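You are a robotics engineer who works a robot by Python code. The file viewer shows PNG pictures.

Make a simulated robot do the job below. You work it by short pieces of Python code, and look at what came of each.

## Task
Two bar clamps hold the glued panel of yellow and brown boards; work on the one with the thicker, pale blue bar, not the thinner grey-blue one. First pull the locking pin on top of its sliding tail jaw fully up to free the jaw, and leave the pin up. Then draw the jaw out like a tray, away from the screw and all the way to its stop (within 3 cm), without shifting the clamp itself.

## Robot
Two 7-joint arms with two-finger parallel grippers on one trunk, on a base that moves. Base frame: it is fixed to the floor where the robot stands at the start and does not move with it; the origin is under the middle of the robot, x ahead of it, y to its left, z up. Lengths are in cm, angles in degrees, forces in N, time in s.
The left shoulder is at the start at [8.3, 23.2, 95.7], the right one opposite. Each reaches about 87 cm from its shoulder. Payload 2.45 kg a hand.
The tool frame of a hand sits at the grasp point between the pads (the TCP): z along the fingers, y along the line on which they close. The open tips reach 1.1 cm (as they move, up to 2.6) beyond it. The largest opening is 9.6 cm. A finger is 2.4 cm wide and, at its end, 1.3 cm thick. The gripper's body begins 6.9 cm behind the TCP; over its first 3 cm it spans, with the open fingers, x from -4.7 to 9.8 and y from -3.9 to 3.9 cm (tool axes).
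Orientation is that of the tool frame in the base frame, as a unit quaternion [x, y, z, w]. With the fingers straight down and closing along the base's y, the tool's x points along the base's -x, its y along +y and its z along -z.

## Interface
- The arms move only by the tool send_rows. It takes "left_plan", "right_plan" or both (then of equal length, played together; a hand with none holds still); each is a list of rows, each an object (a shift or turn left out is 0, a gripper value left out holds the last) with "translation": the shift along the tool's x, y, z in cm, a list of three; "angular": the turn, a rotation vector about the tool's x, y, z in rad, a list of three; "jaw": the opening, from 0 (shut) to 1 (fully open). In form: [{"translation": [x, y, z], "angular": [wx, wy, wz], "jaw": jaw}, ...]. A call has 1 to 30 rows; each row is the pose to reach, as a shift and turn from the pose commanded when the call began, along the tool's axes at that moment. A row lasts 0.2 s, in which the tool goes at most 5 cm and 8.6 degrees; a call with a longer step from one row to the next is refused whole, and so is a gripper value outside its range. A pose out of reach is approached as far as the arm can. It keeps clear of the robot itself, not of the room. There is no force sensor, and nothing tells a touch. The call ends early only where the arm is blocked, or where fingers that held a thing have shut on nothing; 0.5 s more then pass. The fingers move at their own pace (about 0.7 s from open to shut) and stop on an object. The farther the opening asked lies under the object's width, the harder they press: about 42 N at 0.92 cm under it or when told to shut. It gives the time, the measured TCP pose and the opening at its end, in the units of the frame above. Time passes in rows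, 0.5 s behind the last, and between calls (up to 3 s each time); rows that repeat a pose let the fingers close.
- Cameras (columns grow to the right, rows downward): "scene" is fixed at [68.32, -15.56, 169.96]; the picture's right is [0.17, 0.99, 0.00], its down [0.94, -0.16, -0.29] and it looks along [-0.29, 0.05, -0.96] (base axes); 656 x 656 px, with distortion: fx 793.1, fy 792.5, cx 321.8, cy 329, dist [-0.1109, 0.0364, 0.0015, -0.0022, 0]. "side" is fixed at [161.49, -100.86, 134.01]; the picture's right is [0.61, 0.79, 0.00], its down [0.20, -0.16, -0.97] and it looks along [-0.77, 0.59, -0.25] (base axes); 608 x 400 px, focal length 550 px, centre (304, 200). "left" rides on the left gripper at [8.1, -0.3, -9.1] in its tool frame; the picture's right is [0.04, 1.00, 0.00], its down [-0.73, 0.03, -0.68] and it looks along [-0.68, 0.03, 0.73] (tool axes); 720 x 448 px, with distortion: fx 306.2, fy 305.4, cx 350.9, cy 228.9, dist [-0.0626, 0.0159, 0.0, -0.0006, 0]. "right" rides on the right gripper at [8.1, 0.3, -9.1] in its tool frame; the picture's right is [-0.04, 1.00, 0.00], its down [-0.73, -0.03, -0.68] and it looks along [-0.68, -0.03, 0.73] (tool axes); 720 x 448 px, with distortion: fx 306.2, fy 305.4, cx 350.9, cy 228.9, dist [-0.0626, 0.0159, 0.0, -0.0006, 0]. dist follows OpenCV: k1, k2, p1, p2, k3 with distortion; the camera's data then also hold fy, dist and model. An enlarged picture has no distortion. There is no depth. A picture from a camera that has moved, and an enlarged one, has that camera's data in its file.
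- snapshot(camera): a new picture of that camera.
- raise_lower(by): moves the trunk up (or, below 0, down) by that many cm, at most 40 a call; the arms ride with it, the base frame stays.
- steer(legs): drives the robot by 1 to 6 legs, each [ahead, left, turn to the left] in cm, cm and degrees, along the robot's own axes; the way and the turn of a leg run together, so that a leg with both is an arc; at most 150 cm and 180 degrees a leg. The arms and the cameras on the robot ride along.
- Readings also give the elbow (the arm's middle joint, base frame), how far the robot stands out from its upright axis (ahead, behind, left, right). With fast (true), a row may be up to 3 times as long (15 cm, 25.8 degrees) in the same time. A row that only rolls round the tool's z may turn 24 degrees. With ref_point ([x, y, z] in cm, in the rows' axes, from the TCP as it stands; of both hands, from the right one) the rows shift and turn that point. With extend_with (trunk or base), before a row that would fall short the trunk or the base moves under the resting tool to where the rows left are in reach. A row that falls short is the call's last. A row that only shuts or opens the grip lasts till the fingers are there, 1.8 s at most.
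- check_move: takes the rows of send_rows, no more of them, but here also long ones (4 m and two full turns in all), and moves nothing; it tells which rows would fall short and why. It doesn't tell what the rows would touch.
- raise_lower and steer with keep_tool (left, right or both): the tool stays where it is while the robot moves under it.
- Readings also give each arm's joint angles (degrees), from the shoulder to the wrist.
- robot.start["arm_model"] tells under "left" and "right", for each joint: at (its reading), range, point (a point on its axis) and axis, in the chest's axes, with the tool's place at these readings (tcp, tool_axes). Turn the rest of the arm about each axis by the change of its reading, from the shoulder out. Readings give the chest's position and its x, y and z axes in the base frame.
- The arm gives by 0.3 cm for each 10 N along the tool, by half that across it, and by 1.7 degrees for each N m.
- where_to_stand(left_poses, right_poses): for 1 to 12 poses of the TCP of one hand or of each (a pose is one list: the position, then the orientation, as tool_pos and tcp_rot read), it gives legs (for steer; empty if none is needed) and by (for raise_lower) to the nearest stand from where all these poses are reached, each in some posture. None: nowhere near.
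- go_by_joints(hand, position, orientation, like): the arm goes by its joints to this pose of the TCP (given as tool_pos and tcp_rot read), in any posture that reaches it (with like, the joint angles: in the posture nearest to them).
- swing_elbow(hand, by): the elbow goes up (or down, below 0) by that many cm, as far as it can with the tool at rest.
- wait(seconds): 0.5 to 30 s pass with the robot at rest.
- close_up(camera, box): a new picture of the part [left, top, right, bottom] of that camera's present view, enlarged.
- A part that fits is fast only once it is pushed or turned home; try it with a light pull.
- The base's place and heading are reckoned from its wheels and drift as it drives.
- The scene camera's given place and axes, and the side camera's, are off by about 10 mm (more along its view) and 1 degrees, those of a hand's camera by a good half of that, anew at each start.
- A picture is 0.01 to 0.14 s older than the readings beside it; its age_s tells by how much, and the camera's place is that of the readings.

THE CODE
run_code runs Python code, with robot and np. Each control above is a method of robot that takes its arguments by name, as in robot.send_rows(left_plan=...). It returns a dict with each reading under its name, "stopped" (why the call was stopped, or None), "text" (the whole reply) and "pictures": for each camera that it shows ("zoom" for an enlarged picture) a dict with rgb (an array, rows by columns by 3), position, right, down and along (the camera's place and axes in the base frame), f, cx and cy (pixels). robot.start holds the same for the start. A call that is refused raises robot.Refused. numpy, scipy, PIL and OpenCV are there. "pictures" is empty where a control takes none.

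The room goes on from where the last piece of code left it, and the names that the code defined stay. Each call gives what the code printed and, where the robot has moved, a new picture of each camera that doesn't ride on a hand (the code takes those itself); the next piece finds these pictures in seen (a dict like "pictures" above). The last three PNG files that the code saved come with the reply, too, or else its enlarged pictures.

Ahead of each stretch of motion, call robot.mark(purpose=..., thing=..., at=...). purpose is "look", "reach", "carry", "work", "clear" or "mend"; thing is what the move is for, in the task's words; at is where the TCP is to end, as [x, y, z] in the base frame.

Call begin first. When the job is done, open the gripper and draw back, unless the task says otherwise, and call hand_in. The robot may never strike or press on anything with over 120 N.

Request:
begin()

```text
The code runs in /workdir/runs/start0.
t: 0.0
left_tool_pos: [45.09, 3.76, 111.88]
left_tcp_rot: [-0.001, 1.0, 0.001, -0.001]
left_opening: 9.59
left_joint angles: [147.5, 16.2, -80.7, 77.4, -54.0, 115.1, -107.2]
left_elbow: [33.91, 29.92, 117.77]
right_tool_pos: [35.64, -28.02, 108.09]
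right_tcp_rot: [0.0, 1.0, 0.001, 0.0]
right_opening: 9.58
right_joint angles: [17.8, 134.2, 37.6, 109.6, 144.7, -100.2, 40.7]
right_elbow: [10.85, -46.49, 120.67]
trunk travel left (down, up): [-12.9, 43.7]
robot x, y, heading: [-0.28, 0.11, -0.2]
stands out: [49.8, 31.0, 37.0, 55.0]
chest position: [6.92, -0.12, 96.09]
chest axes: [[0.9515, 0.0005, -0.3077], [0.0, 1.0, 0.0015], [0.3077, -0.0015, 0.9515]]
at 0 s; pictures: scene, side
```

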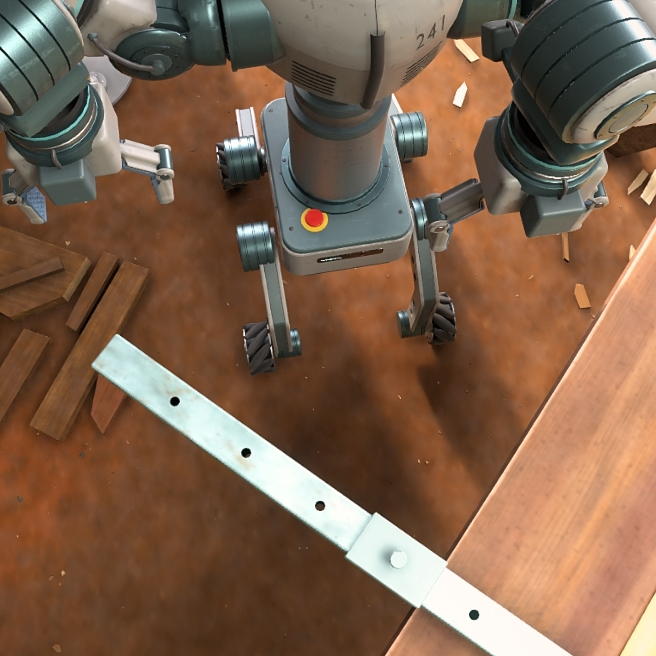

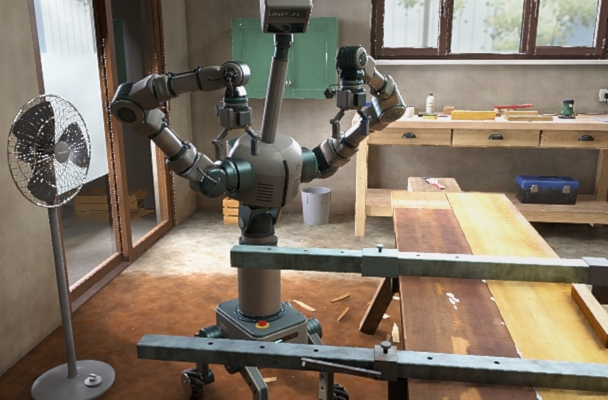

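```python
from PIL import Image
import json
def save(p,name):
    Image.fromarray(p['rgb']).save(name)
print(robot.start.keys())
print(robot.start['arm_model'])
for k,p in robot.start['pictures'].items():
    print(k,{a:b for a,b in p.items() if a!='rgb'})
a=robot.close_up(camera='side',box=[220,200,608,400]); save(a['pictures']['zoom'],'a.png')
b=robot.snapshot(camera='left'); save(b['pictures']['left'],'b.png')
c=robot.snapshot(camera='right'); save(c['pictures']['right'],'c.png')
print(b['text'])
```

```text
dict_keys(['stopped', 'text', 't', 'left_tool_pos', 'left_tcp_rot', 'left_opening', 'left_joint angles', 'left_elbow', 'right_tool_pos', 'right_tcp_rot', 'right_opening', 'right_joint angles', 'right_elbow', 'trunk travel left (down, up)', 'robot x, y, heading', 'stands out', 'chest position', 'chest axes', 'pictures', 'arm_model'])
{'left': {'at': [147.45, 16.17, -80.75, 77.42, -53.98, 115.14, -107.19], 'range': [[-66.0, 170.0], [-23.0, 147.0], [-147.0, 147.0], [2.0, 144.0], [-164.0, 164.0], [-115.0, 115.0], [-172.0, 172.0]], 'point': [[1.53, 16.29, -0.01], [1.53, 23.39, -0.02], [6.82, 26.26, 8.34], [19.17, 30.09, 28.81], [21.93, 22.79, 35.96], [24.55, 4.18, 46.49], [26.27, 4.17, 41.26]], 'axis': [[-0.0005, -1.0, 0.0015], [-0.8455, 0.0012, 0.534], [-0.5131, -0.2793, -0.8116], [0.8583, -0.1555, -0.489], [-0.1219, 0.8639, -0.4887], [0.9079, 0.296, 0.2968], [-0.3113, 0.002, 0.9503]], 'slides': [False, False, False, False, False, False, False], 'tcp': [30.98, 4.14, 26.85], 'tool_axes': [[-0.9503, -0.0004, -0.3113], [0.0002, 1.0, -0.002], [0.3113, -0.002, -0.9503]]}, 'right': {'at': [17.82, 134.24, 37.65, 109.62, 144.74, -100.22, 40.7], 'range': [[-66.0, 170.0], [-23.0, 147.0], [-147.0, 147.0], [2.0, 144.0], [-164.0, 164.0], [-115.0, 115.0], [-172.0, 172.0]], 'point':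 [[1.52, -15.99, 0.04], [1.51, -23.09, 0.05], [-0.72, -30.46, 6.89], [-4.06, -46.35, 24.85], [2.58, -41.45, 31.49], [16.67, -27.62, 40.1], [18.38, -27.63, 34.87]], 'axis': [[-0.0005, -1.0, 0.0015], [-0.9506, 0.0, -0.3105], [-0.2169, -0.7154, 0.6642], [-0.7565, 0.5532, 0.3488], [0.654, 0.6422, 0.3999], [0.6193, -0.758, 0.2046], [0.3115, -0.0019, -0.9502]], 'slides': [False, False, False, False, False, False, False], 'tcp': [23.11, -27.66, 20.47], 'tool_axes': [[-0.9502, -0.0002, -0.3115], [0.0004, 1.0, -0.0019], [0.3115, -0.0019, -0.9502]]}}
scene {'position': array([ 68.32, -15.56, 169.96]), 'right': array([0.1698, 0.9855, 0.    ]), 'down': array([ 0.9429, -0.1625, -0.2909]), 'along': array([-0.2867,  0.0494, -0.9567]), 'f': 793.1, 'cx': 321.8, 'cy': 329.0, 'fy': 792.5, 'dist': array([-0.1109,  0.0364,  0.0015, -0.0022,  0.    ]), 'model': 'radial', 'age_s': 0.073}
right {'position': array([ 27.44, -27.62, 117.15]), 'right': array([0.04  , 0.9992, 0.    ]), 'down': array([ 0.7339, -0.0294,  0.6786]), 'along': array([ 0.6781, -0.0272, -0.7345]), 'f': 306.2, 'cx': 350.9, 'cy': 228.9, 'fy': 305.4, 'dist': array([-0.0626,  0.0159,  0.    , -0.0006,  0.    ]), 'model': 'radial', 'age_s': 0.025}
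left {'position': array([ 37.09,   3.5 , 121.1 ]), 'right': array([-0.0401,  0.9992, -0.    ]), 'down': array([0.7339, 0.0295, 0.6786]), 'along': array([ 0.6781,  0.0272, -0.7344]), 'f': 306.2, 'cx': 350.9, 'cy': 228.9, 'fy': 305.4, 'dist': array([-0.0626,  0.0159,  0.    , -0.0006,  0.    ]), 'model': 'radial', 'age_s': 0.029}
side {'position': array([ 161.49, -100.86,  134.01]), 'right': array([0.6084, 0.7937, 0.    ]), 'down': array([ 0.2023, -0.1551, -0.967 ]), 'along': array([-0.7674,  0.5883, -0.2549]), 'f': 549.5, 'cx': 304.0, 'cy': 200.0, 'age_s': 0.054}
taken
at 0 s; pictures: a.png, b.png, c.png
```

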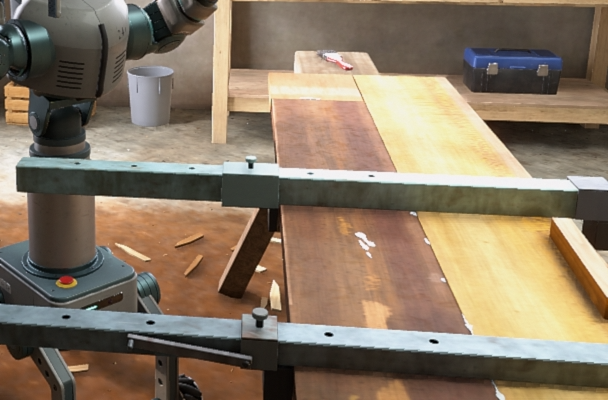

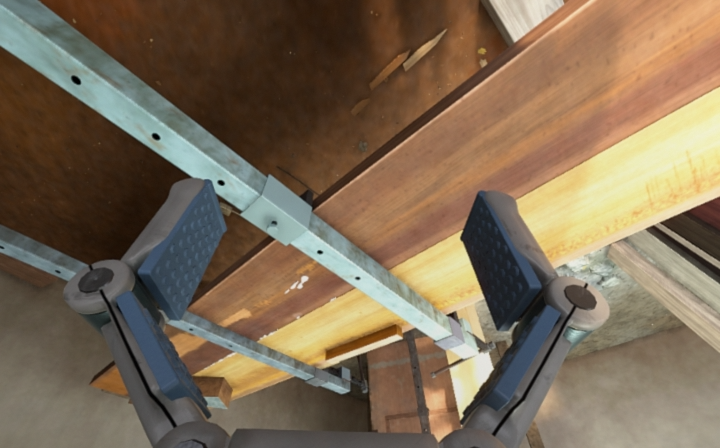

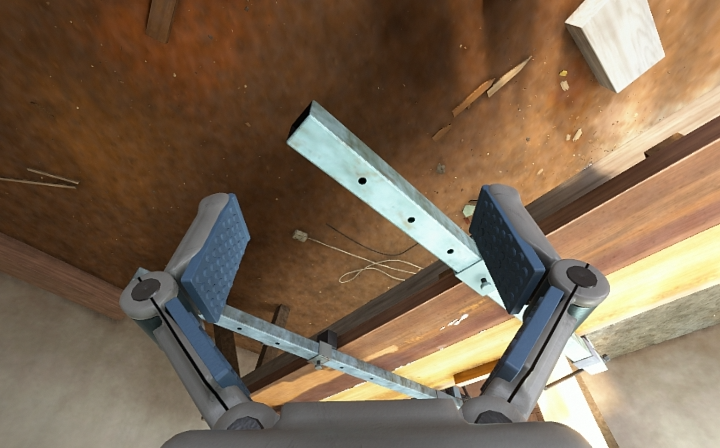

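```python
Z={}
Z['side']=robot.close_up(camera='side',box=[340,230,420,290])['pictures']['zoom']; save(Z['side'],'a.png')
Z['scene']=robot.close_up(camera='scene',box=[330,490,470,630])['pictures']['zoom']; save(Z['scene'],'b.png')
Z['left']=robot.close_up(camera='left',box=[220,160,350,260])['pictures']['zoom']; save(Z['left'],'c.png')
for k,p in Z.items():
    print(k,p['rgb'].shape,{a:b for a,b in p.items() if a!='rgb'})
```

```text
side (400, 608, 3) {'position': array([ 161.49, -100.86,  134.01]), 'right': array([0.6084, 0.7937, 0.    ]), 'down': array([ 0.2023, -0.1551, -0.967 ]), 'along': array([-0.7674,  0.5883, -0.2549]), 'f': 3663.3, 'cx': -202.7, 'cy': -200.0, 'age_s': 0.054}
scene (656, 656, 3) {'position': array([ 68.32, -15.56, 169.96]), 'right': array([0.1698, 0.9855, 0.    ]), 'down': array([ 0.9429, -0.1625, -0.2909]), 'along': array([-0.2867,  0.0494, -0.9567]), 'f': 3583.6, 'cx': -32.9, 'cy': -730.6, 'age_s': 0.073}
left (450, 720, 3) {'position': array([ 37.09,   3.5 , 121.1 ]), 'right': array([-0.0401,  0.9992, -0.    ]), 'down': array([0.7339, 0.0295, 0.6786]), 'along': array([ 0.6781,  0.0272, -0.7344]), 'f': 1356.0, 'cx': 655.5, 'cy': 310.2, 'age_s': 0.029}
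at 0 s; pictures: a.png, b.png, c.png
```

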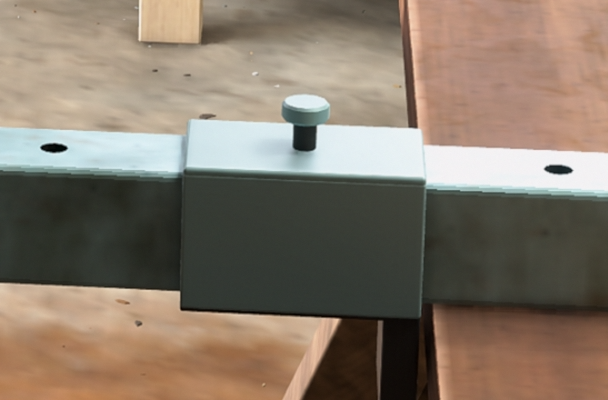

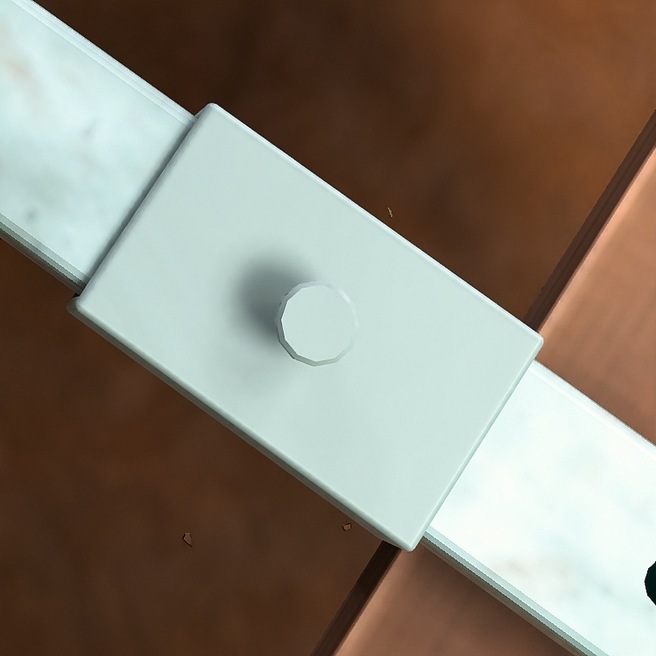

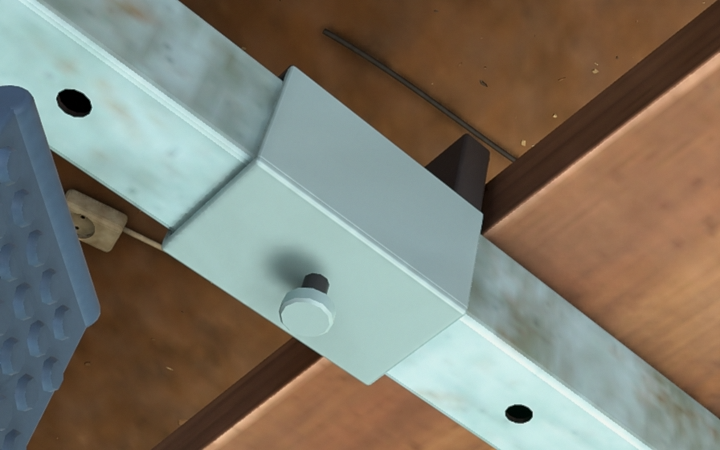

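```python
Z['right']=robot.close_up(camera='right',box=[420,230,550,320])['pictures']['zoom']; save(Z['right'],'a.png')
Z['right2']=robot.close_up(camera='right',box=[270,85,430,235])['pictures']['zoom']; save(Z['right2'],'b.png')
Z['side2']=robot.close_up(camera='side',box=[220,215,370,305])['pictures']['zoom']; save(Z['side2'],'c.png')
for k in ['right','right2','side2']:
    p=Z[k];print(k,p['rgb'].shape,{a:b for a,b in p.items() if a!='rgb'})
```

```text
right (450, 720, 3) {'position': array([ 27.44, -27.62, 117.15]), 'right': array([0.04  , 0.9992, 0.    ]), 'down': array([ 0.7339, -0.0294,  0.6786]), 'along': array([ 0.6781, -0.0272, -0.7345]), 'f': 1480.3, 'cx': -304.2, 'cy': -5.2, 'age_s': 0.025}
right2 (450, 720, 3) {'position': array([ 27.44, -27.62, 117.15]), 'right': array([0.04  , 0.9992, 0.    ]), 'down': array([ 0.7339, -0.0294,  0.6786]), 'along': array([ 0.6781, -0.0272, -0.7345]), 'f': 900.6, 'cx': 362.4, 'cy': 431.8, 'age_s': 0.025}
side2 (400, 608, 3) {'position': array([ 161.49, -100.86,  134.01]), 'right': array([0.6084, 0.7937, 0.    ]), 'down': array([ 0.2023, -0.1551, -0.967 ]), 'along': array([-0.7674,  0.5883, -0.2549]), 'f': 2227.3, 'cx': 340.5, 'cy': -43.2, 'age_s': 0.054}
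at 0 s; pictures: a.png, b.png, c.png
```

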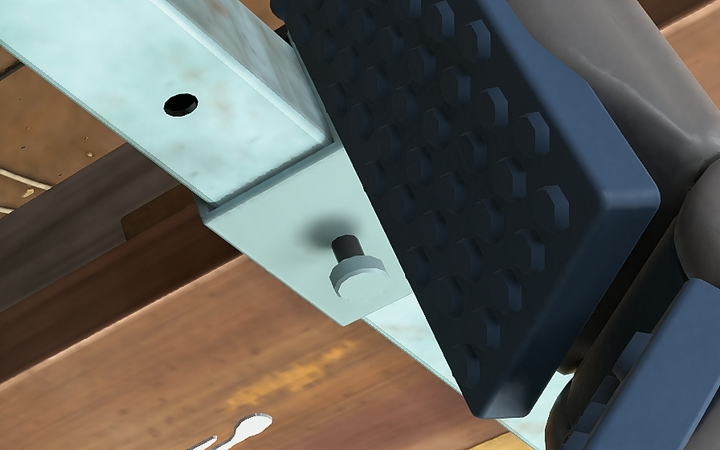

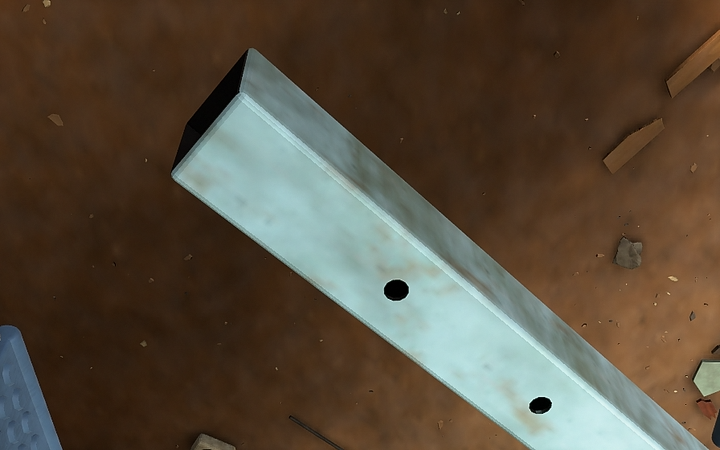

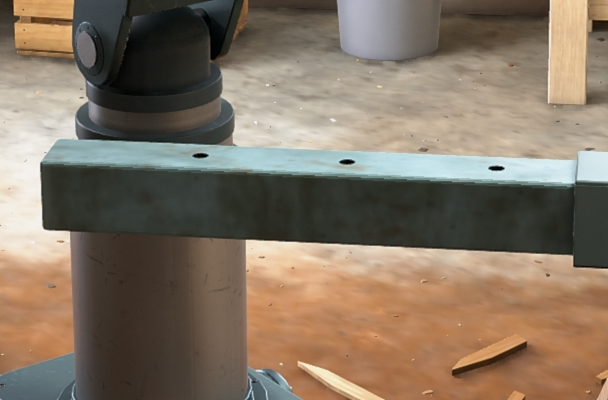

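```python
import cv2
from scipy.spatial.transform import Rotation as R
from scipy.optimize import least_squares
def ray(p,u,v):
    f=p['f'];fy=p.get('fy',f)
    if 'dist' in p and p['dist'] is not None:
        K=np.array([[f,0,p['cx']],[0,fy,p['cy']],[0,0,1]])
        x,y=cv2.undistortPoints(np.array([[[u,v]]],float),K,np.array(p['dist']))[0,0]
    else: x,y=(u-p['cx'])/f,(v-p['cy'])/fy
    d=p['along']+x*p['right']+y*p['down']
    return np.array(p['position']),d/np.linalg.norm(d)
def proj(p,X):
    d=np.array(X)-p['position']; z=d@p['along']; x=d@p['right']/z; y=d@p['down']/z
    if 'dist' in p:
        k1,k2,p1,p2,k3=p['dist']; r2=x*x+y*y; s=1+k1*r2+k2*r2*r2
        x,y=x*s+2*p1*x*y+p2*(r2+2*x*x), y*s+p1*(r2+2*y*y)+2*p2*x*y
    return np.array([p['cx']+p['f']*x,p['cy']+p.get('fy',p['f'])*y])
def tri(obs):
    A=np.zeros((3,3));b=np.zeros(3);rs=[]
    for p,u,v in obs:
        o,d=ray(p,u,v);M=np.eye(3)-np.outer(d,d);A+=M;b+=M@o;rs.append((o,M))
    X=np.linalg.solve(A,b)
    return X,[round(float(np.linalg.norm(M@(X-o))),2) for o,M in rs]
def onz(p,u,v,z):
    o,d=ray(p,u,v);return o+d*(z-o[2])/d[2]
S0=robot.start['pictures']
np.set_printoptions(precision=2,suppress=True)
pts={
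'pin':[(Z['side'],306,103),(Z['scene'],317,323),(Z['left'],306,317),(Z['right'],364,286)],
'cA':[(Z['side'],189,120),(Z['scene'],211,103),(Z['left'],258,158)],
'cB':[(Z['side'],184,172),(Z['scene'],74,303),(Z['left'],163,245),(Z['right'],205,222)],
'cC':[(Z['side'],425,180),(Z['scene'],412,549),(Z['left'],368,385),(Z['right'],342,326)],
'cD':[(Z['side'],421,128),(Z['scene'],543,341),(Z['left'],466,314)],
'h1':[(Z['side'],54,148),(S0['scene'],320,506),(Z['left'],74,103),(Z['right'],181,105)],
'h2':[(Z['side2'],347,161.5),(S0['scene'],246,453),(S0['left'],156,136.5),(Z['right2'],540,405)],
'h3':[(Z['side2'],200,155.5),(S0['scene'],175,401.5),(S0['left'],75.5,80),(Z['right2'],396,290)],
'h-1':[(Z['side'],558,170),(S0['scene'],474,615),(Z['left'],519,413)],
'endA':[(Z['side2'],57,140),(S0['scene'],117,334),(Z['right2'],242,92)],
'endB':[(Z['side2'],41,163),(S0['scene'],92,366),(Z['right2'],172,177)],
'lowA':[(Z['left'],292,66)],
}
for k,o in pts.items():
    if len(o)>1: print(k,*tri(o))
```

```text
pin [69.14 -7.06 87.54] [0.94, 0.8, 0.21, 0.21]
cA [64.04 -8.32 85.74] [1.0, 0.83, 0.36]
cB [ 67.83 -12.13  85.63] [0.98, 0.9, 0.26, 0.17]
cC [74.25 -5.83 85.68] [0.88, 0.74, 0.14, 0.21]
cD [70.47 -2.02 85.84] [0.86, 0.78, 0.28]
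h1 [ 62.32 -13.81  85.35] [1.06, 0.89, 0.3, 0.17]
h2 [ 55.48 -20.52  85.44] [1.16, 1.0, 0.4, 0.14]
h3 [ 48.69 -27.2   85.54] [1.19, 1.11, 0.44, 0.14]
h-1 [76.01 -0.36 85.39] [0.77, 0.73, 0.26]
endA [ 40.28 -32.64  85.59] [1.1, 1.25, 0.31]
endB [ 43.46 -35.72  85.57] [1.13, 1.27, 0.33]
at 0 s; pictures: none, as the robot has not moved
```

```python
Z['side3']=robot.close_up(camera='side',box=[125,310,275,400])['pictures']['zoom']; save(Z['side3'],'a.png')
Z['right3']=robot.close_up(camera='right',box=[210,280,480,410])['pictures']['zoom']; save(Z['right3'],'b.png')
Z['left3']=robot.close_up(camera='left',box=[280,280,520,420])['pictures']['zoom']; save(Z['left3'],'c.png')
def Rdown(yaw): return R.from_euler('z',yaw,degrees=True)*R.from_quat([0,1,0,0])
Rg=Rdown(44.5)
q=Rg.as_quat().tolist()
print(robot.where_to_stand(right_poses=[[69.1,-7.1,96]+q,[69.1,-7.1,88.7]+q,[69.1,-7.1,85]+q,[57,-19,85]+q,[45,-31,85]+q,[45,-31,98]+q])['text'])
def rows_to(p0,R0,ps,Rs,jaws=None):
    out=[]
    for i,(p,Rr) in enumerate(zip(ps,Rs)):
        r={'translation':R0.inv().apply(np.array(p)-p0).tolist(),'angular':(R0.inv()*Rr).as_rotvec().tolist()}
        if jaws is not None and jaws[i] is not None: r['jaw']=float(jaws[i])
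        out.append(r)
    return out
p0=np.array(robot.start['right_tool_pos']);R0=R.from_quat(robot.start['right_tcp_rot'])
ps=[[69.1,-7.1,95],[69.1,-7.1,88.7],[69.1,-7.1,91.5],[69.1,-7.1,85],[57,-19,85],[45,-31,85],[45,-31,98]]
print(robot.check_move(right_plan=rows_to(p0,R0,ps,[Rg]*len(ps)))['text'])
```

```text
legs: [[15.0, 7.5, 0.0]]
by: 0.0
right hand would fall short: row 1, 2, 3, 4, 5 (row 1: joint 2 at its end (1 is at the shoulder); short by 19.0 cm and 21.0 degrees; another posture of the arm reaches the last pose; with extend_with the robot looks for a place from which the rows are in reach)
at 0 s; pictures: scene, side, a.png, b.png, c.png
```

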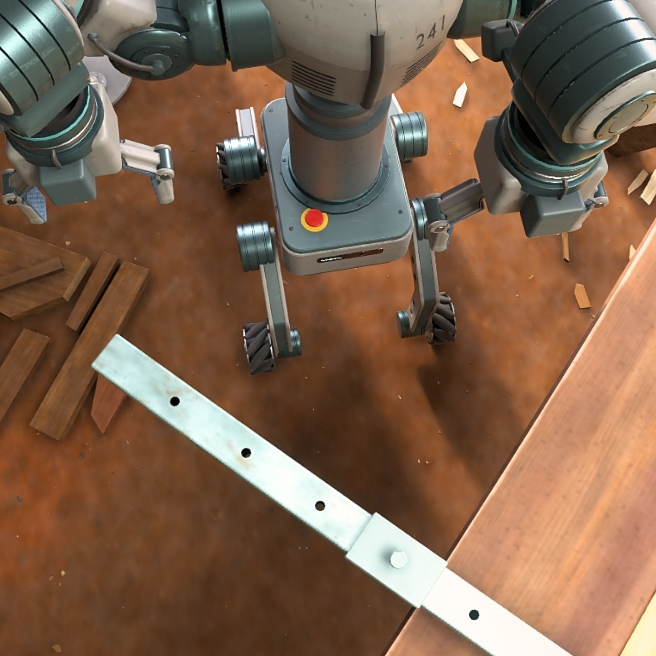

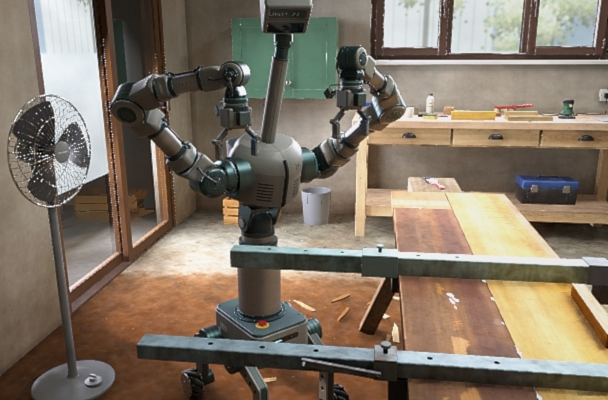

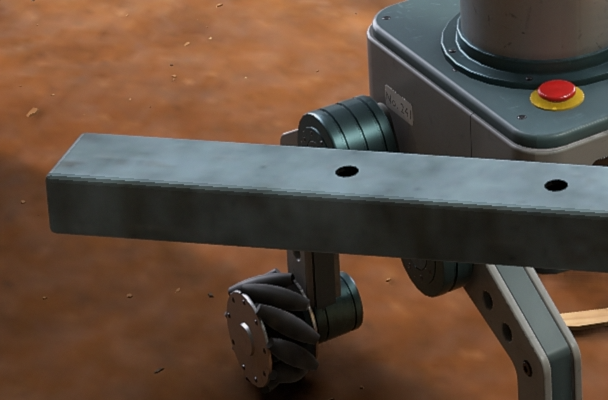

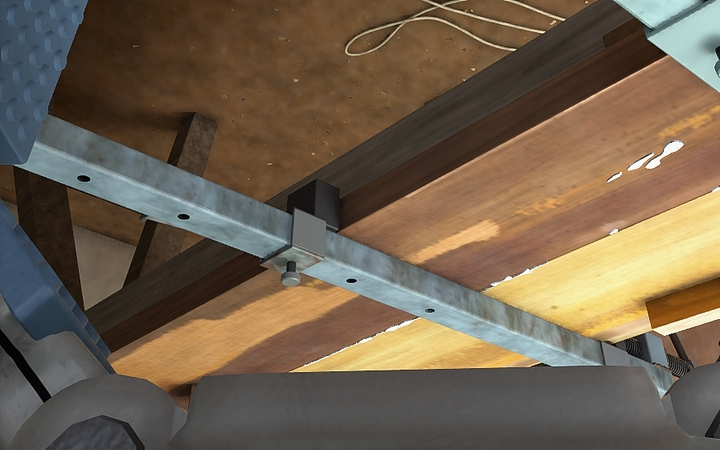

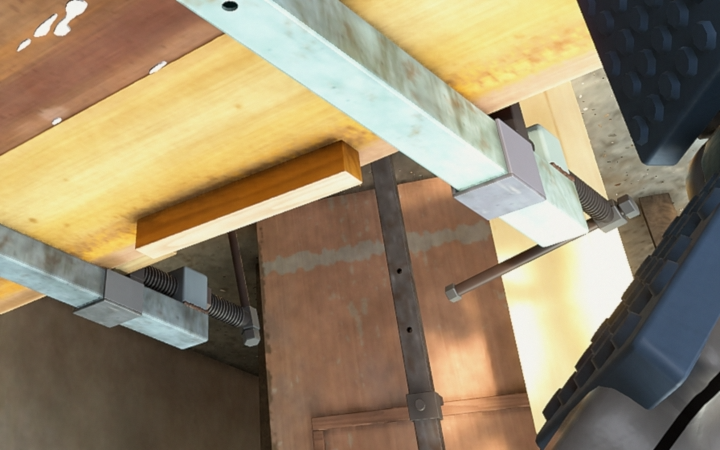

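```python
X,e=tri([(Z['side3'],346,171),(Z['right3'],83,178)]);print('other hole',X,e)
a=onz(Z['side3'],84,134,X[2]);b=onz(Z['side3'],48,176,X[2]);print('other width',np.linalg.norm(a-b),a,b)
print('sawhorse foot',onz(S0['right'],618,92,0),onz(S0['right'],664,57,0),onz(S0['side'],370,334,0))
print('wheels',onz(S0['scene'],442,320,7),onz(S0['scene'],260,350,7))
print('floor wood',[onz(S0['scene'],*uv,1) for uv in [(150,270),(60,440),(105,432),(120,255)]])
AM=robot.start['arm_model']
def fk(hand,qd):
    m=AM[hand];Rt=np.eye(3);t=np.zeros(3);P=[]
    for i in range(7):
        ax=np.array(m['axis'][i]);pt=np.array(m['point'][i])
        P.append(Rt@pt+t)
        Ri=R.from_rotvec(ax/np.linalg.norm(ax)*np.radians(qd[i]-m['at'][i])).as_matrix()
        t=t+Rt@(pt-Ri@pt);Rt=Rt@Ri
    return Rt@np.array(m['tcp'])+t,Rt@np.array(m['tool_axes']).T,P
st=robot.start
C0=np.array(st['chest axes']).T;c0=np.array(st['chest position'])
p,Rr,P=fk('right',st['right_joint angles']);print(C0@p+c0,R.from_matrix(C0@Rr).as_quat(),C0@P[3]+c0)
def ik(hand,pt,Rt,q0,C,c,w=0.002):
    lo,hi=np.array(AM[hand]['range']).T
    def f(q):
        p,Rr,_=fk(hand,q)
        return np.r_[C@p+c-pt,30*(R.from_matrix(C@Rr)*Rt.inv()).as_rotvec(),w*(q-q0)]
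    s=least_squares(f,np.clip(q0,lo+.01,hi-.01),bounds=(lo,hi))
    return s.x,np.linalg.norm(s.fun[:6])
def sim(hand,base,way,n=6):
    Rb=R.from_euler('z',base[2],degrees=True).as_matrix();C=Rb@C0;c=Rb@c0+np.r_[base[:2],base[3]]
    qq=np.array(st[hand+'_joint angles']);p,Rr,_=fk(hand,qq);p=C@p+c;Rc=R.from_matrix(C@Rr)
    print('base',base,'start',p)
    for pt,Rt in way:
        for s in np.linspace(0,1,n+1)[1:]:
            qq,e=ik(hand,p+(np.array(pt)-p)*s,R.from_rotvec((Rt*Rc.inv()).as_rotvec()*s)*Rc,qq,C,c)
        p=np.array(pt,float);Rc=Rt
        print('  ',pt,qq.round(0),round(e,2),'elbow',(C@fk(hand,qq)[2][3]+c).round(0))
way=[([69.1,-7.1,95],Rg),([69.1,-7.1,85],Rg),([57,-19,85],Rg),([45,-31,85],Rg),([45,-31,98],Rg)]
for base in [(15,7.5,0,0),(12,0,20,0),(10,0,30,0),(15,0,20,0)]:
    sim('right',base,way)
```

```text
other hole [ 83.24 -56.98  84.6 ] [3.96, 3.96]
other width 3.75872295136371 [ 71.67 -68.5   84.6 ] [ 74.3  -71.19  84.6 ]
sawhorse foot [68.39 72.87  0.  ] [56.41 83.11  0.  ] [-14.65  75.51   0.  ]
wheels [21.89 18.82  7.  ] [ 21.86 -20.92   7.  ]
floor wood [array([ -2.93, -43.19,   1.  ]), array([ 32.78, -66.8 ,   1.  ]), array([ 32.65, -56.89,   1.  ]), array([ -7.86, -49.69,   1.  ])]
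[ 35.24 -27.83 108.39] [0. 1. 0. 0.] [ 10.71 -46.53 120.9 ]
base (15, 7.5, 0, 0) start [ 50.24 -20.33 108.39]
   [69.1, -7.1, 95] [-41. 147.  80.  91. 116. -96.  13.] 0.0 elbow [ 50. -32. 111.]
   [69.1, -7.1, 85] [-49. 145.  75.  99. 109. -86.  16.] 0.0 elbow [ 51. -33. 107.]
   [57, -19, 85] [-42. 116.  74. 126. 107. -92.  16.] 0.0 elbow [ 39. -45. 104.]
   [45, -31, 85] [ -35.   82.   78.  140.  107. -110.    1.] 0.0 elbow [ 22. -50.  94.]
   [45, -31, 98] [ -66.   88.  128.  132.  122. -115.    4.] 4.55 elbow [ 24. -50.  98.]
base (12, 0, 20, 0) start [ 54.63 -14.1  108.39]
   [69.1, -7.1, 95] [-13. 141.  40.  99. 131. -82.  13.] 0.0 elbow [ 50. -32. 118.]
   [69.1, -7.1, 85] [-20. 139.  36. 107. 123. -69.  17.] 0.0 elbow [ 52. -32. 116.]
   [57, -19, 85] [ 12. 111.  18. 135. 113. -83.  24.] 0.0 elbow [ 43. -47. 108.]
   [45, -31, 85] [ 57. 147. -43. 144. 127. -66. -19.] 2.58 elbow [ 20. -44. 118.]
   [45, -31, 98] [ 67. 147. -24. 135. 141. -91. -16.] 0.0 elbow [ 16. -44. 116.]
base (10, 0, 30, 0) start [ 54.43  -6.48 108.39]
   [69.1, -7.1, 95] [ -4. 128.  32. 103. 125. -87.  15.] 0.0 elbow [ 51. -33. 116.]
   [69.1, -7.1, 85] [-10. 124.  27. 111. 117. -75.  19.] 0.0 elbow [ 53. -34. 112.]
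   [57, -19, 85] [ 52. 115. -24. 137. 113. -83.  19.] 0.0 elbow [ 40. -46. 108.]
   [45, -31, 85] [ 85. 147. -59. 144. 117. -86. -14.] 1.73 elbow [ 18. -46. 107.]
   [45, -31, 98] [  82.  147.  -33.  133.  135. -102.  -12.] 0.0 elbow [ 18. -45. 110.]
base (15, 0, 20, 0) start [ 57.63 -14.1  108.39]
   [69.1, -7.1, 95] [-10. 139.  40. 106. 131. -81.  16.] 0.0 elbow [ 52. -34. 119.]
   [69.1, -7.1, 85] [-17. 138.  35. 114. 123. -68.  21.] 0.0 elbow [ 54. -33. 116.]
   [57, -19, 85] [ 17. 108.  16. 141. 113. -85.  28.] 0.0 elbow [ 45. -48. 107.]
   [45, -31, 85] [ 65. 147. -47. 144. 128. -73. -21.] 4.42 elbow [ 20. -45. 116.]
   [45, -31, 98] [ 74. 147. -24. 138. 142. -95. -15.] 0.0 elbow [ 17. -45. 113.]
at 0 s; pictures: none, as the robot has not moved
```

```python
for base in [(0,0,30,0),(3,0,25,0),(5,2,20,0),(5,3,25,0),(4,2,30,0),(0,0,40,0),(4,2,30,8)]:
    sim('right',base,way)
```

```text
base (0, 0, 30, 0) start [ 44.43  -6.48 108.39]
   [69.1, -7.1, 95] [-17. 135.  34.  79. 126. -88.   0.] 0.0 elbow [ 45. -28. 115.]
   [69.1, -7.1, 85] [-23. 131.  31.  87. 121. -76.   4.] 0.0 elbow [ 46. -29. 112.]
   [57, -19, 85] [  15.   94.   18.  117.  101. -102.   15.] 0.0 elbow [ 39. -44.  99.]
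   [45, -31, 85] [ -53.   62.   99.  133.  102. -115.    3.] 0.0 elbow [ 23. -50.  92.]
   [45, -31, 98] [ -66.   64.  125.  127.  115. -115.    4.] 5.92 elbow [ 24. -50.  96.]
base (3, 0, 25, 0) start [ 46.7  -10.33 108.39]
   [69.1, -7.1, 95] [-19. 139.  38.  82. 129. -86.   3.] 0.0 elbow [ 46. -29. 116.]
   [69.1, -7.1, 85] [-25. 137.  34.  91. 123. -74.   6.] 0.0 elbow [ 48. -29. 113.]
   [57, -19, 85] [  8. 108.  17. 121. 109. -87.  15.] 0.0 elbow [ 38. -45. 106.]
   [45, -31, 85] [ 66. 131. -46. 137. 115. -78.  -6.] 0.0 elbow [ 19. -48. 111.]
   [45, -31, 98] [ 63. 135. -25. 124. 131. -95. -11.] 0.0 elbow [ 18. -47. 114.]
base (5, 2, 20, 0) start [ 47.63 -12.1  108.39]
   [69.1, -7.1, 95] [-20. 143.  40.  84. 130. -85.   2.] 0.0 elbow [ 46. -28. 117.]
   [69.1, -7.1, 85] [-27. 140.  37.  92. 125. -72.   6.] 0.0 elbow [ 48. -29. 114.]
   [57, -19, 85] [  3. 113.  21. 122. 111. -82.  13.] 0.0 elbow [ 38. -44. 109.]
   [45, -31, 85] [ 64. 128. -43. 137. 115. -78.  -7.] 0.0 elbow [ 18. -48. 111.]
   [45, -31, 98] [ 61. 132. -21. 124. 131. -96. -11.] 0.0 elbow [ 17. -46. 114.]
base (5, 3, 25, 0) start [ 48.7   -7.33 108.39]
   [69.1, -7.1, 95] [-14. 134.  36.  89. 127. -86.   4.] 0.0 elbow [ 46. -29. 116.]
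   [69.1, -7.1, 85] [-20. 131.  32.  97. 120. -74.   8.] 0.0 elbow [ 48. -30. 113.]
   [57, -19, 85] [  15.   92.   20.  124.  102. -104.   16.] 0.0 elbow [ 40. -44.  97.]
   [45, -31, 85] [ -54.   60.  101.  137.  104. -115.   -0.] 0.0 elbow [ 23. -49.  92.]
   [45, -31, 98] [ -66.   62.  127.  131.  118. -115.    1.] 5.86 elbow [ 23. -49.  96.]
base (4, 2, 30, 0) start [ 48.43  -4.48 108.39]
   [69.1, -7.1, 95] [-10. 129.  32.  90. 124. -88.   5.] 0.0 elbow [ 47. -30. 115.]
   [69.1, -7.1, 85] [-16. 125.  28.  98. 118. -77.   9.] 0.0 elbow [ 48. -31. 112.]
   [57, -19, 85] [ 45. 112. -21. 125. 110. -85.  10.] 0.0 elbow [ 36. -43. 107.]
   [45, -31, 85] [ 74. 143. -58. 137. 115. -77. -15.] 0.0 elbow [ 16. -44. 111.]
   [45, -31, 98] [ 70. 147. -37. 124. 132. -94. -20.] 0.0 elbow [ 15. -42. 114.]
base (0, 0, 40, 0) start [ 44.88   1.33 108.39]
   [69.1, -7.1, 95] [ -1. 120.  25.  87. 118. -94.   5.] 0.0 elbow [ 47. -29. 112.]
   [69.1, -7.1, 85] [ -6. 114.  21.  95. 111. -84.   9.] 0.0 elbow [ 48. -31. 108.]
   [57, -19, 85] [ 55. 122. -40. 122. 113. -79.   4.] 0.0 elbow [ 34. -41. 110.]
   [45, -31, 85] [ 84. 147. -65. 134. 112. -84. -15.] 0.0 elbow [ 16. -44. 108.]
   [45, -31, 98] [  79.  147.  -43.  121.  126. -101.  -17.] 0.0 elbow [ 17. -43. 111.]
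base (4, 2, 30, 8) start [ 48.43  -4.48 116.39]
   [69.1, -7.1, 95] [-14. 126.  29.  97. 119. -79.   8.] 0.0 elbow [ 48. -31. 120.]
   [69.1, -7.1, 85] [-24. 125.  26. 101. 113. -66.  11.] 0.0 elbow [ 50. -30. 117.]
   [57, -19, 85] [ 32. 115. -27. 128. 104. -67.  11.] 0.0 elbow [ 38. -42. 117.]
   [45, -31, 85] [ 56. 143. -68. 141. 107. -52. -14.] 0.0 elbow [ 21. -41. 124.]
   [45, -31, 98] [ 70. 147. -49. 133. 124. -81. -19.] 0.0 elbow [ 15. -42. 122.]
at 0 s; pictures: none, as the robot has not moved
```

```python
robot.mark(purpose='reach',thing='locking pin on the tail jaw of the pale blue clamp',at=[69.1,-7.1,88.7])
r=robot.steer(legs=[[4,2,32]]);print(r['text'])
p0=np.array(r['right_tool_pos']);R0=R.from_quat(r['right_tcp_rot'])
ps=[[69.1,-7.1,95],[69.1,-7.1,88.7],[69.1,-7.1,91.5],[69.1,-7.1,85],[57,-19,85],[45,-31,85],[45,-31,96]]
print(robot.check_move(right_plan=rows_to(p0,R0,ps,[Rg]*len(ps)))['text'])
V1=robot.snapshot(camera='right')['pictures']['right'];save(V1,'a.png')
```

```text
t: 2.2
left_tool_pos: [39.46, 29.95, 111.85]
left_tcp_rot: [-0.276, 0.961, 0.0, -0.002]
left_opening: 9.59
left_joint angles: [147.4, 16.0, -80.8, 77.3, -54.0, 115.2, -107.2]
left_elbow: [16.1, 46.21, 117.57]
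right_tool_pos: [48.28, -2.0, 108.07]
right_tcp_rot: [-0.277, 0.961, 0.001, -0.001]
right_opening: 9.58
right_joint angles: [17.9, 134.1, 37.6, 109.7, 144.7, -100.3, 40.7]
right_elbow: [36.87, -31.17, 120.96]
trunk travel left (down, up): [-12.9, 43.7]
robot x, y, heading: [3.25, 2.9, 32.3]
stands out: [49.8, 31.0, 36.9, 55.0]
chest position: [9.24, 6.41, 96.06]
chest axes: [[0.8061, 0.5055, -0.3076], [-0.5308, 0.8475, 0.0015], [0.2614, 0.162, 0.9515]]
every row is in reach
at 2 s; pictures: scene, side, a.png
```

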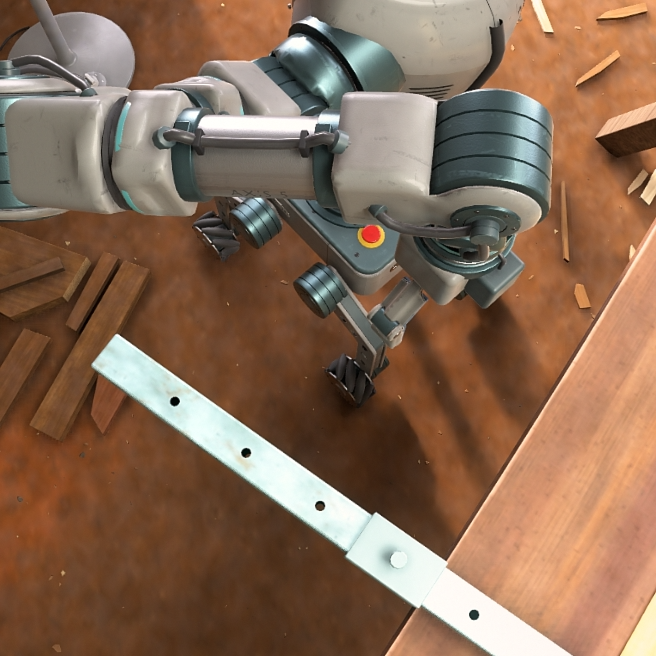

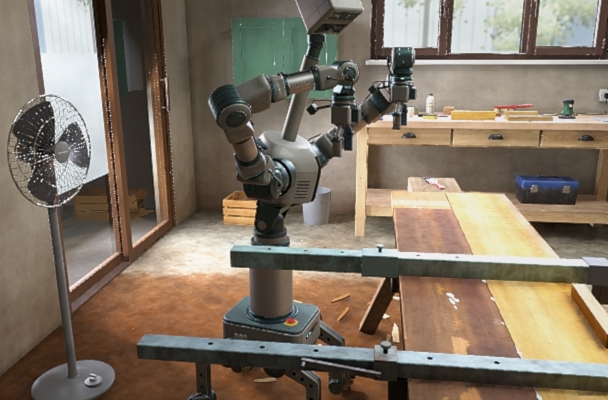

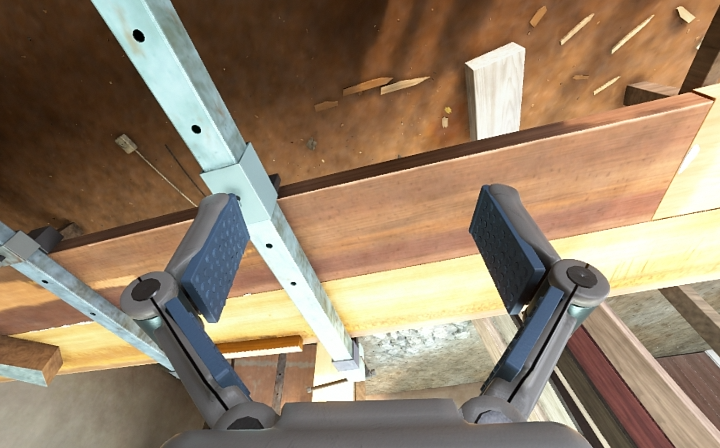

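```python
V1z=robot.close_up(camera='right',box=[110,10,330,300])['pictures']['zoom']
cmd={'p':p0.copy(),'R':R0,'jaw':1.0}
def move(p,Rt=None,jaw=None,n=6,hold=0,ease=True):
    p=np.array(p,float);Rt=cmd['R'] if Rt is None else Rt
    s=np.arange(1,n+1)/n
    if ease: s=s*s*(3-2*s)
    s=np.r_[s,np.ones(hold)]
    rv=(Rt*cmd['R'].inv()).as_rotvec()
    js=None if jaw is None else [cmd['jaw']+(jaw-cmd['jaw'])*k for k in s]
    r=robot.send_rows(right_plan=rows_to(cmd['p'],cmd['R'],[cmd['p']+(p-cmd['p'])*k for k in s],[R.from_rotvec(rv*k)*cmd['R'] for k in s],js))
    cmd['p']=p;cmd['R']=Rt
    if jaw is not None: cmd['jaw']=jaw
    m=np.array(r['right_tool_pos'])
    print('t',r['t'],'stopped',r['stopped'],'cmd',p,'meas',m,'err',m-p,'rot err',np.degrees((R.from_quat(r['right_tcp_rot'])*Rt.inv()).as_rotvec()),'open',r['right_opening'],r['right_joint angles'])
    return r
r=move([69.1,-7.1,94.5],Rg,jaw=0.5,n=10)
V2=robot.snapshot(camera='right')['pictures']['right'];save(V2,'a.png')
V2z=robot.close_up(camera='right',box=[240,70,460,230])['pictures']['zoom'];save(V2z,'b.png')
Sd2=robot.close_up(camera='side',box=[320,200,440,280])['pictures']['zoom'];save(Sd2,'c.png')
r2=r
print(proj(V2,[69.14,-7.06,87.54]),proj(V2z,[69.14,-7.06,87.54]))
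```

```text
t 5.3 stopped None cmd [69.1 -7.1 94.5] meas [68.9  -7.11 94.87] err [-0.2  -0.01  0.37] rot err [ 0.21  0.09 -0.19] open 4.95 [-5.5, 124.9, 29.9, 91.9, 121.8, -90.7, 5.9]
[347.73 140.4 ] [353.41 202.62]
at 5 s; pictures: scene, side, a.png, b.png, c.png
```

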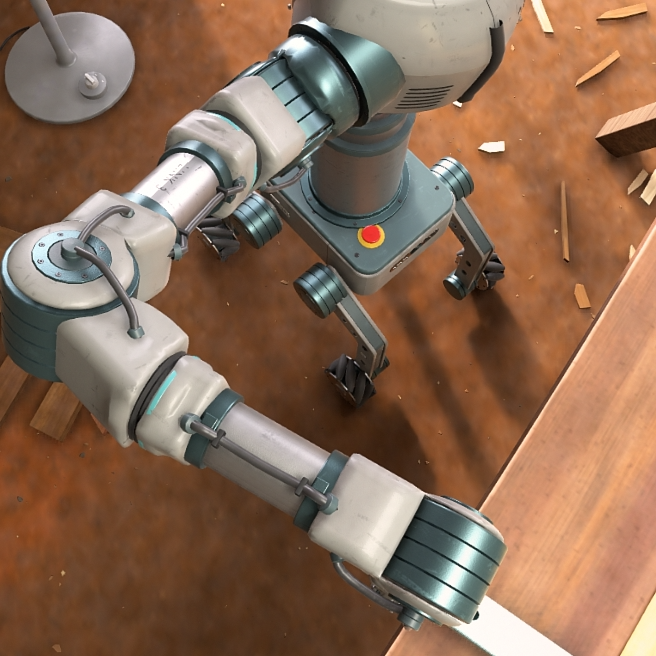

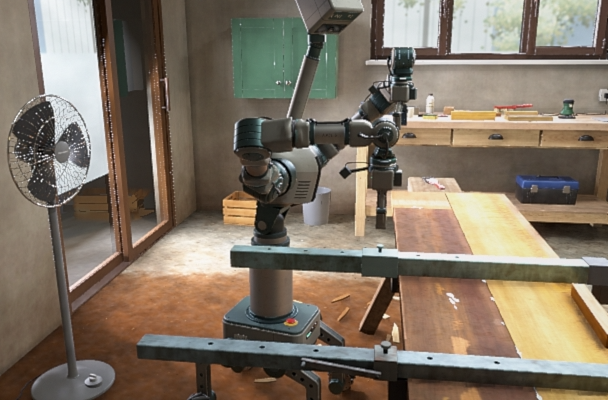

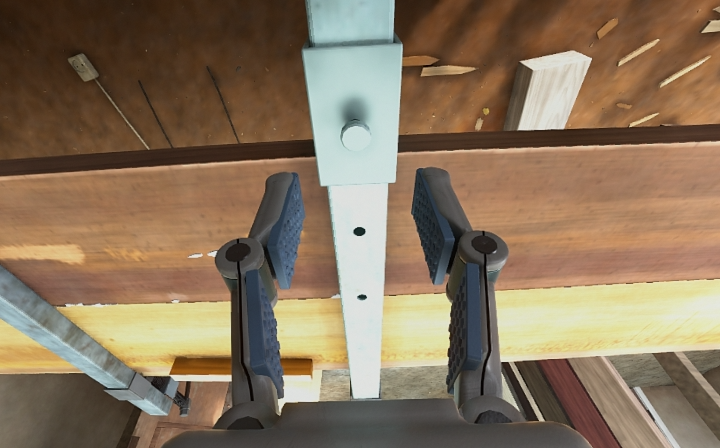

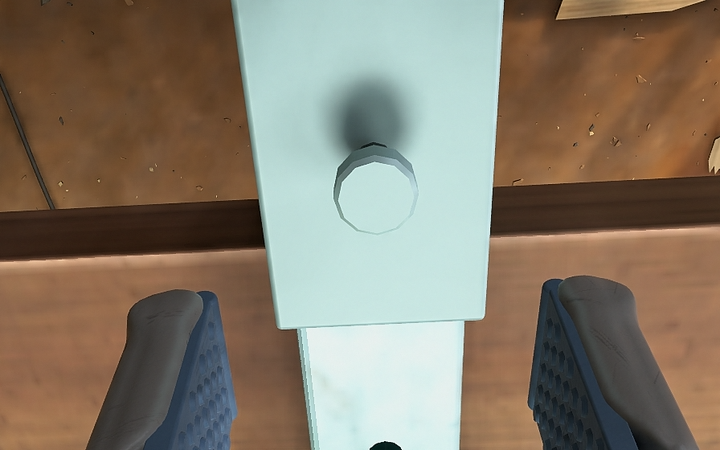

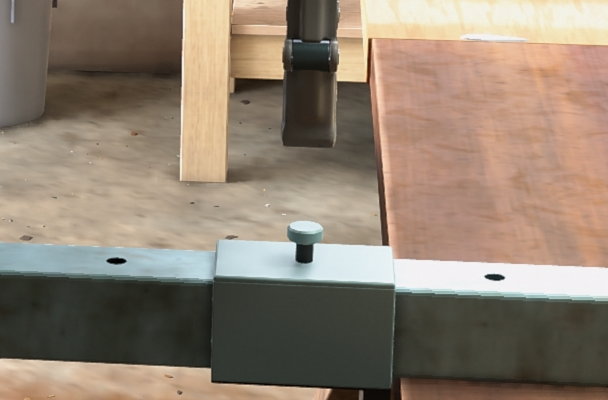

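```python
save(V1z,'a.png')
V2y=robot.close_up(camera='right',box=[230,30,480,195])['pictures']['zoom'];save(V2y,'b.png')
V2x=robot.close_up(camera='right',box=[200,150,530,360])['pictures']['zoom'];save(V2x,'c.png')
```

```text
at 5 s; pictures: a.png, b.png, c.png
```

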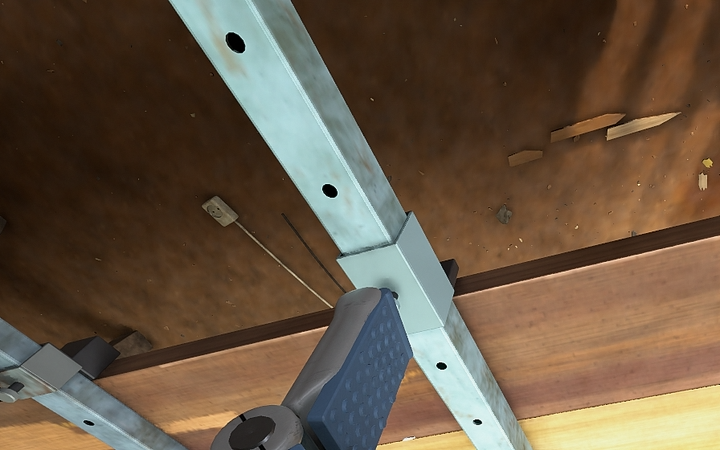

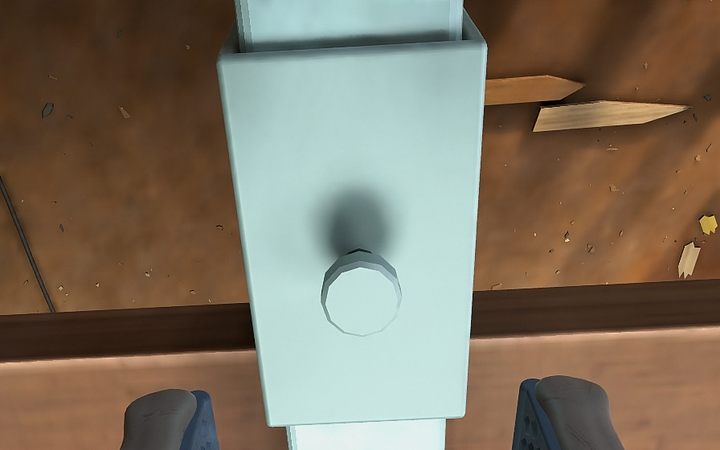

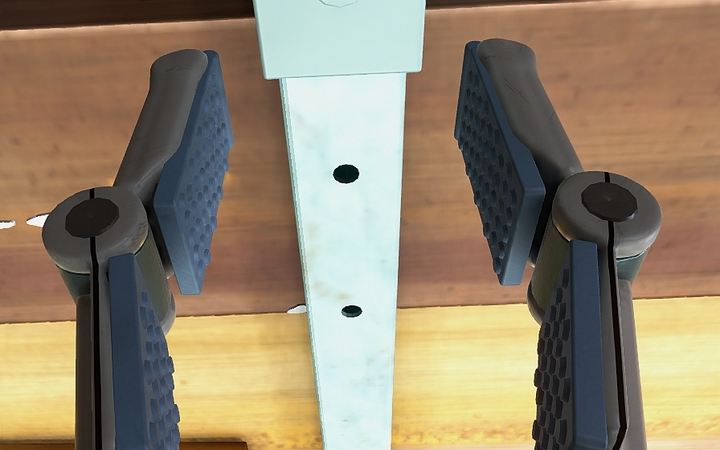

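```python
def adj(p,e,odo=None):
    # e: shift along cam right/down/along (cm), rotation about them (deg)
    A=np.array([p['right'],p['down'],p['along']]).T
    pos=p['position']+A@e[:3];A=A@R.from_rotvec(np.radians(e[3:])).as_matrix()
    if odo is not None:
        Ro=R.from_euler('z',odo[2],degrees=True).as_matrix();pos=Ro@pos+np.r_[odo[:2],0];A=Ro@A
    q={k:v for k,v in p.items() if k!='rgb'};q.update(position=pos,right=A[:,0],down=A[:,1],along=A[:,2]);return q
obs=[]
def camof(p):
    for k in ['scene','side','left','right']:
        if np.allclose(p['position'],S0[k]['position'],atol=.05): return k
for k,o in pts.items():
    if k!='lowA':
        for p,u,v in o: obs.append((k,camof(p),p,u,v))
for k,p,u,v in [('h2',V1z,235.5,42.5),('h1',V1z,329.5,191),('h-1',V1z,441.5,366),('h-2',V1z,477.5,422),('cB',V1z,337,259),('cA',V1z,396,244),('cD',V1z,444,327),
 ('pin',V2y,362,301),('cB',V2y,218,57),('cA',V2y,486,42),('cC',V2y,267,426),('cD',V2y,465,417),('h-1',V2x,345.5,173.5),('h-2',V2x,351.5,311),('pin',V2z,376.5,198)]:
    obs.append((k,'right+',p,u,v))
obs.append(('h-2','left',S0['left'],358.5,278))
sym=[((91,216),(610,200)),((182,294),(521,284)),((201,294),(501,285)),((108,257),(597,241)),((217,51),(467,42))]
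def model(g):
    x,y,z,a,hp,L,W,dz,s,E,w,s0=g;u=np.array([np.cos(np.radians(a)),np.sin(np.radians(a)),0]);n=np.array([-u[1],u[0],0]);c=np.array([x,y,z]);k=np.array([0,0,1.])
    M={'pin':c+hp*k,'cA':c-L*u+W*n,'cB':c-L*u-W*n,'cC':c+L*u-W*n,'cD':c+L*u+W*n,'endA':c-dz*k-E*u+w*n,'endB':c-dz*k-E*u-w*n}
    for i in (-2,-1,1,2,3): M['h%d'%i]=c-dz*k-(i*s+s0)*u
    return M
Rm2=R.from_quat(r2['right_tcp_rot']);pm2=np.array(r2['right_tool_pos'])
def res(v):
    M=model(v[:12]);E={'scene':v[12:18],'side':v[18:24],'left':v[24:30],'right':v[30:36]};odo=v[36:39];out=[]
    for k,c,p,u,w in obs:
        q=adj(p,E[c.strip('+')],None if c=='right+' else odo)
        dist=np.linalg.norm(M[k]-q['position']);sg=np.hypot(0.8,0.06*p['f']/dist)
        out+=list((proj(q,M[k])-[u,w])/sg)
    q=adj(V2x,E['right'])
    for i,(a,b) in enumerate(sym):
        X=v[39+3*i:42+3*i]
        out+=list((proj(q,pm2+Rm2.apply(X*[1,-1,1]))-a)/1.5)+list((proj(q,pm2+Rm2.apply(X))-b)/1.5)
    out+=list(v[12:24]/1.0)+list(v[24:36]/0.5)+list(odo/[.3,.3,.5])
    return np.array(out)
v0=np.r_[69.1,-7.1,85.7,44.5,1.8,4.5,2.7,.3,9.6,38.5,2.2,0,np.zeros(27),np.tile([1,3,-1.],len(sym))]
s=least_squares(res,v0);v=s.x;sd=np.sqrt(np.diag(np.linalg.pinv(s.jac.T@s.jac)))
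print(v[:12],sd[:12]);print(v[12:36].reshape(4,6),v[36:39]);print(v[39:].reshape(-1,3));print(np.sqrt(np.mean(s.fun**2)),np.abs(s.fun).max())
BA=v.copy()
qs=adj(Sd2,v[18:24],v[36:39])
for X in [[1.2,-3.7,2.3],[-1.2,-3.7,2.3],[0,-2.5,2.3]]: print(proj(qs,pm2+Rm2.apply(X)))
print(proj(qs,model(v[:12])['pin']))
```

```text
[68.6  -7.01 85.85 44.71  1.88  4.46  2.69  0.36  9.51 38.45  2.2   0.01] [0.27 0.28 0.38 0.2  0.05 0.02 0.02 0.04 0.04 0.15 0.04 0.03]
[[ 0.48  0.08  1.07  0.1   0.42  0.06]
 [-0.57 -0.75 -0.25 -0.23 -0.18  0.4 ]
 [ 0.16  0.09  0.47  0.16 -0.17 -0.17]
 [-0.21  0.05 -0.43  0.21  0.37  0.2 ]] [-0.07  0.   -0.14]
[[ 22.42  -8.03 -23.09]
 [ 25.43  -5.63 -22.27]
 [ 26.63  -5.32 -23.14]
 [ 21.06  -6.42 -20.3 ]
 [ 23.21  -5.52 -33.76]]
0.420977147331868 1.2388204997847148
[285.61 160.06]
[335.47 161.86]
[310.69 153.2 ]
[305.31 227.02]
at 5 s; pictures: none, as the robot has not moved
```

```python
def res2(v):
    out=list(res(v[:54]));F=v[39:54].reshape(-1,3);tz=v[54]
    out+=[(F[2,1]-2.55)/.1,(F[4,1]-2.55)/.1,(F[2,0]+1.1)/.15,(F[4,0]-1.1)/.15,(F[1,0]-F[2,0])/.1,(F[0,0]-1.3)/.3,(F[3,0]-1.1)/.3,(F[4,2]+0.1-tz)/.15,(tz-2.2)/.3]
    qs=adj(Sd2,v[18:24],v[36:39])
    out+=list((proj(qs,pm2+Rm2.apply([0,-3.55,tz-0.1]))-[307.5,147])/2.5)
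    return np.array(out)
v0=np.r_[BA[:39],[1.3,4,-2],[-1.1,3,-1.5],[-1.1,2.5,-1.5],[1.1,3,-2.5],[1.1,2.5,2.2],2.2]
s=least_squares(res2,v0);v=s.x;sd=np.sqrt(np.diag(np.linalg.pinv(s.jac.T@s.jac)))
print(v[:12],sd[:12]);print(v[12:36].reshape(4,6),v[36:39]);print(v[39:54].reshape(-1,3),v[54]);print(np.sqrt(np.mean(s.fun**2)),np.abs(s.fun).max(),s.fun[-11:])
BA=v.copy()
```

```text
[68.88 -7.05 85.63 44.82  1.89  4.47  2.69  0.36  9.53 38.51  2.2   0.01] [0.07 0.07 0.25 0.16 0.05 0.02 0.02 0.04 0.03 0.12 0.04 0.03]
[[ 0.46  0.18  1.1   0.    0.35 -0.01]
 [-0.5  -0.63 -0.66 -0.29 -0.21  0.38]
 [ 0.05  0.07  0.67  0.17 -0.15 -0.23]
 [-0.47  0.05 -0.17  0.22  0.5   0.17]] [ 0.02  0.04 -0.11]
[[ 1.27  3.82 -2.71]
 [-1.05  2.97 -2.44]
 [-1.05  2.62 -2.45]
 [ 1.12  3.45 -3.37]
 [ 1.12  2.54  1.99]] 2.0673666589803337
0.4271455839153257 1.3416785318013837 [ 0.7  -0.08  0.34  0.15  0.02 -0.1   0.07  0.13 -0.44 -0.11  0.3 ]
at 5 s; pictures: none, as the robot has not moved
```

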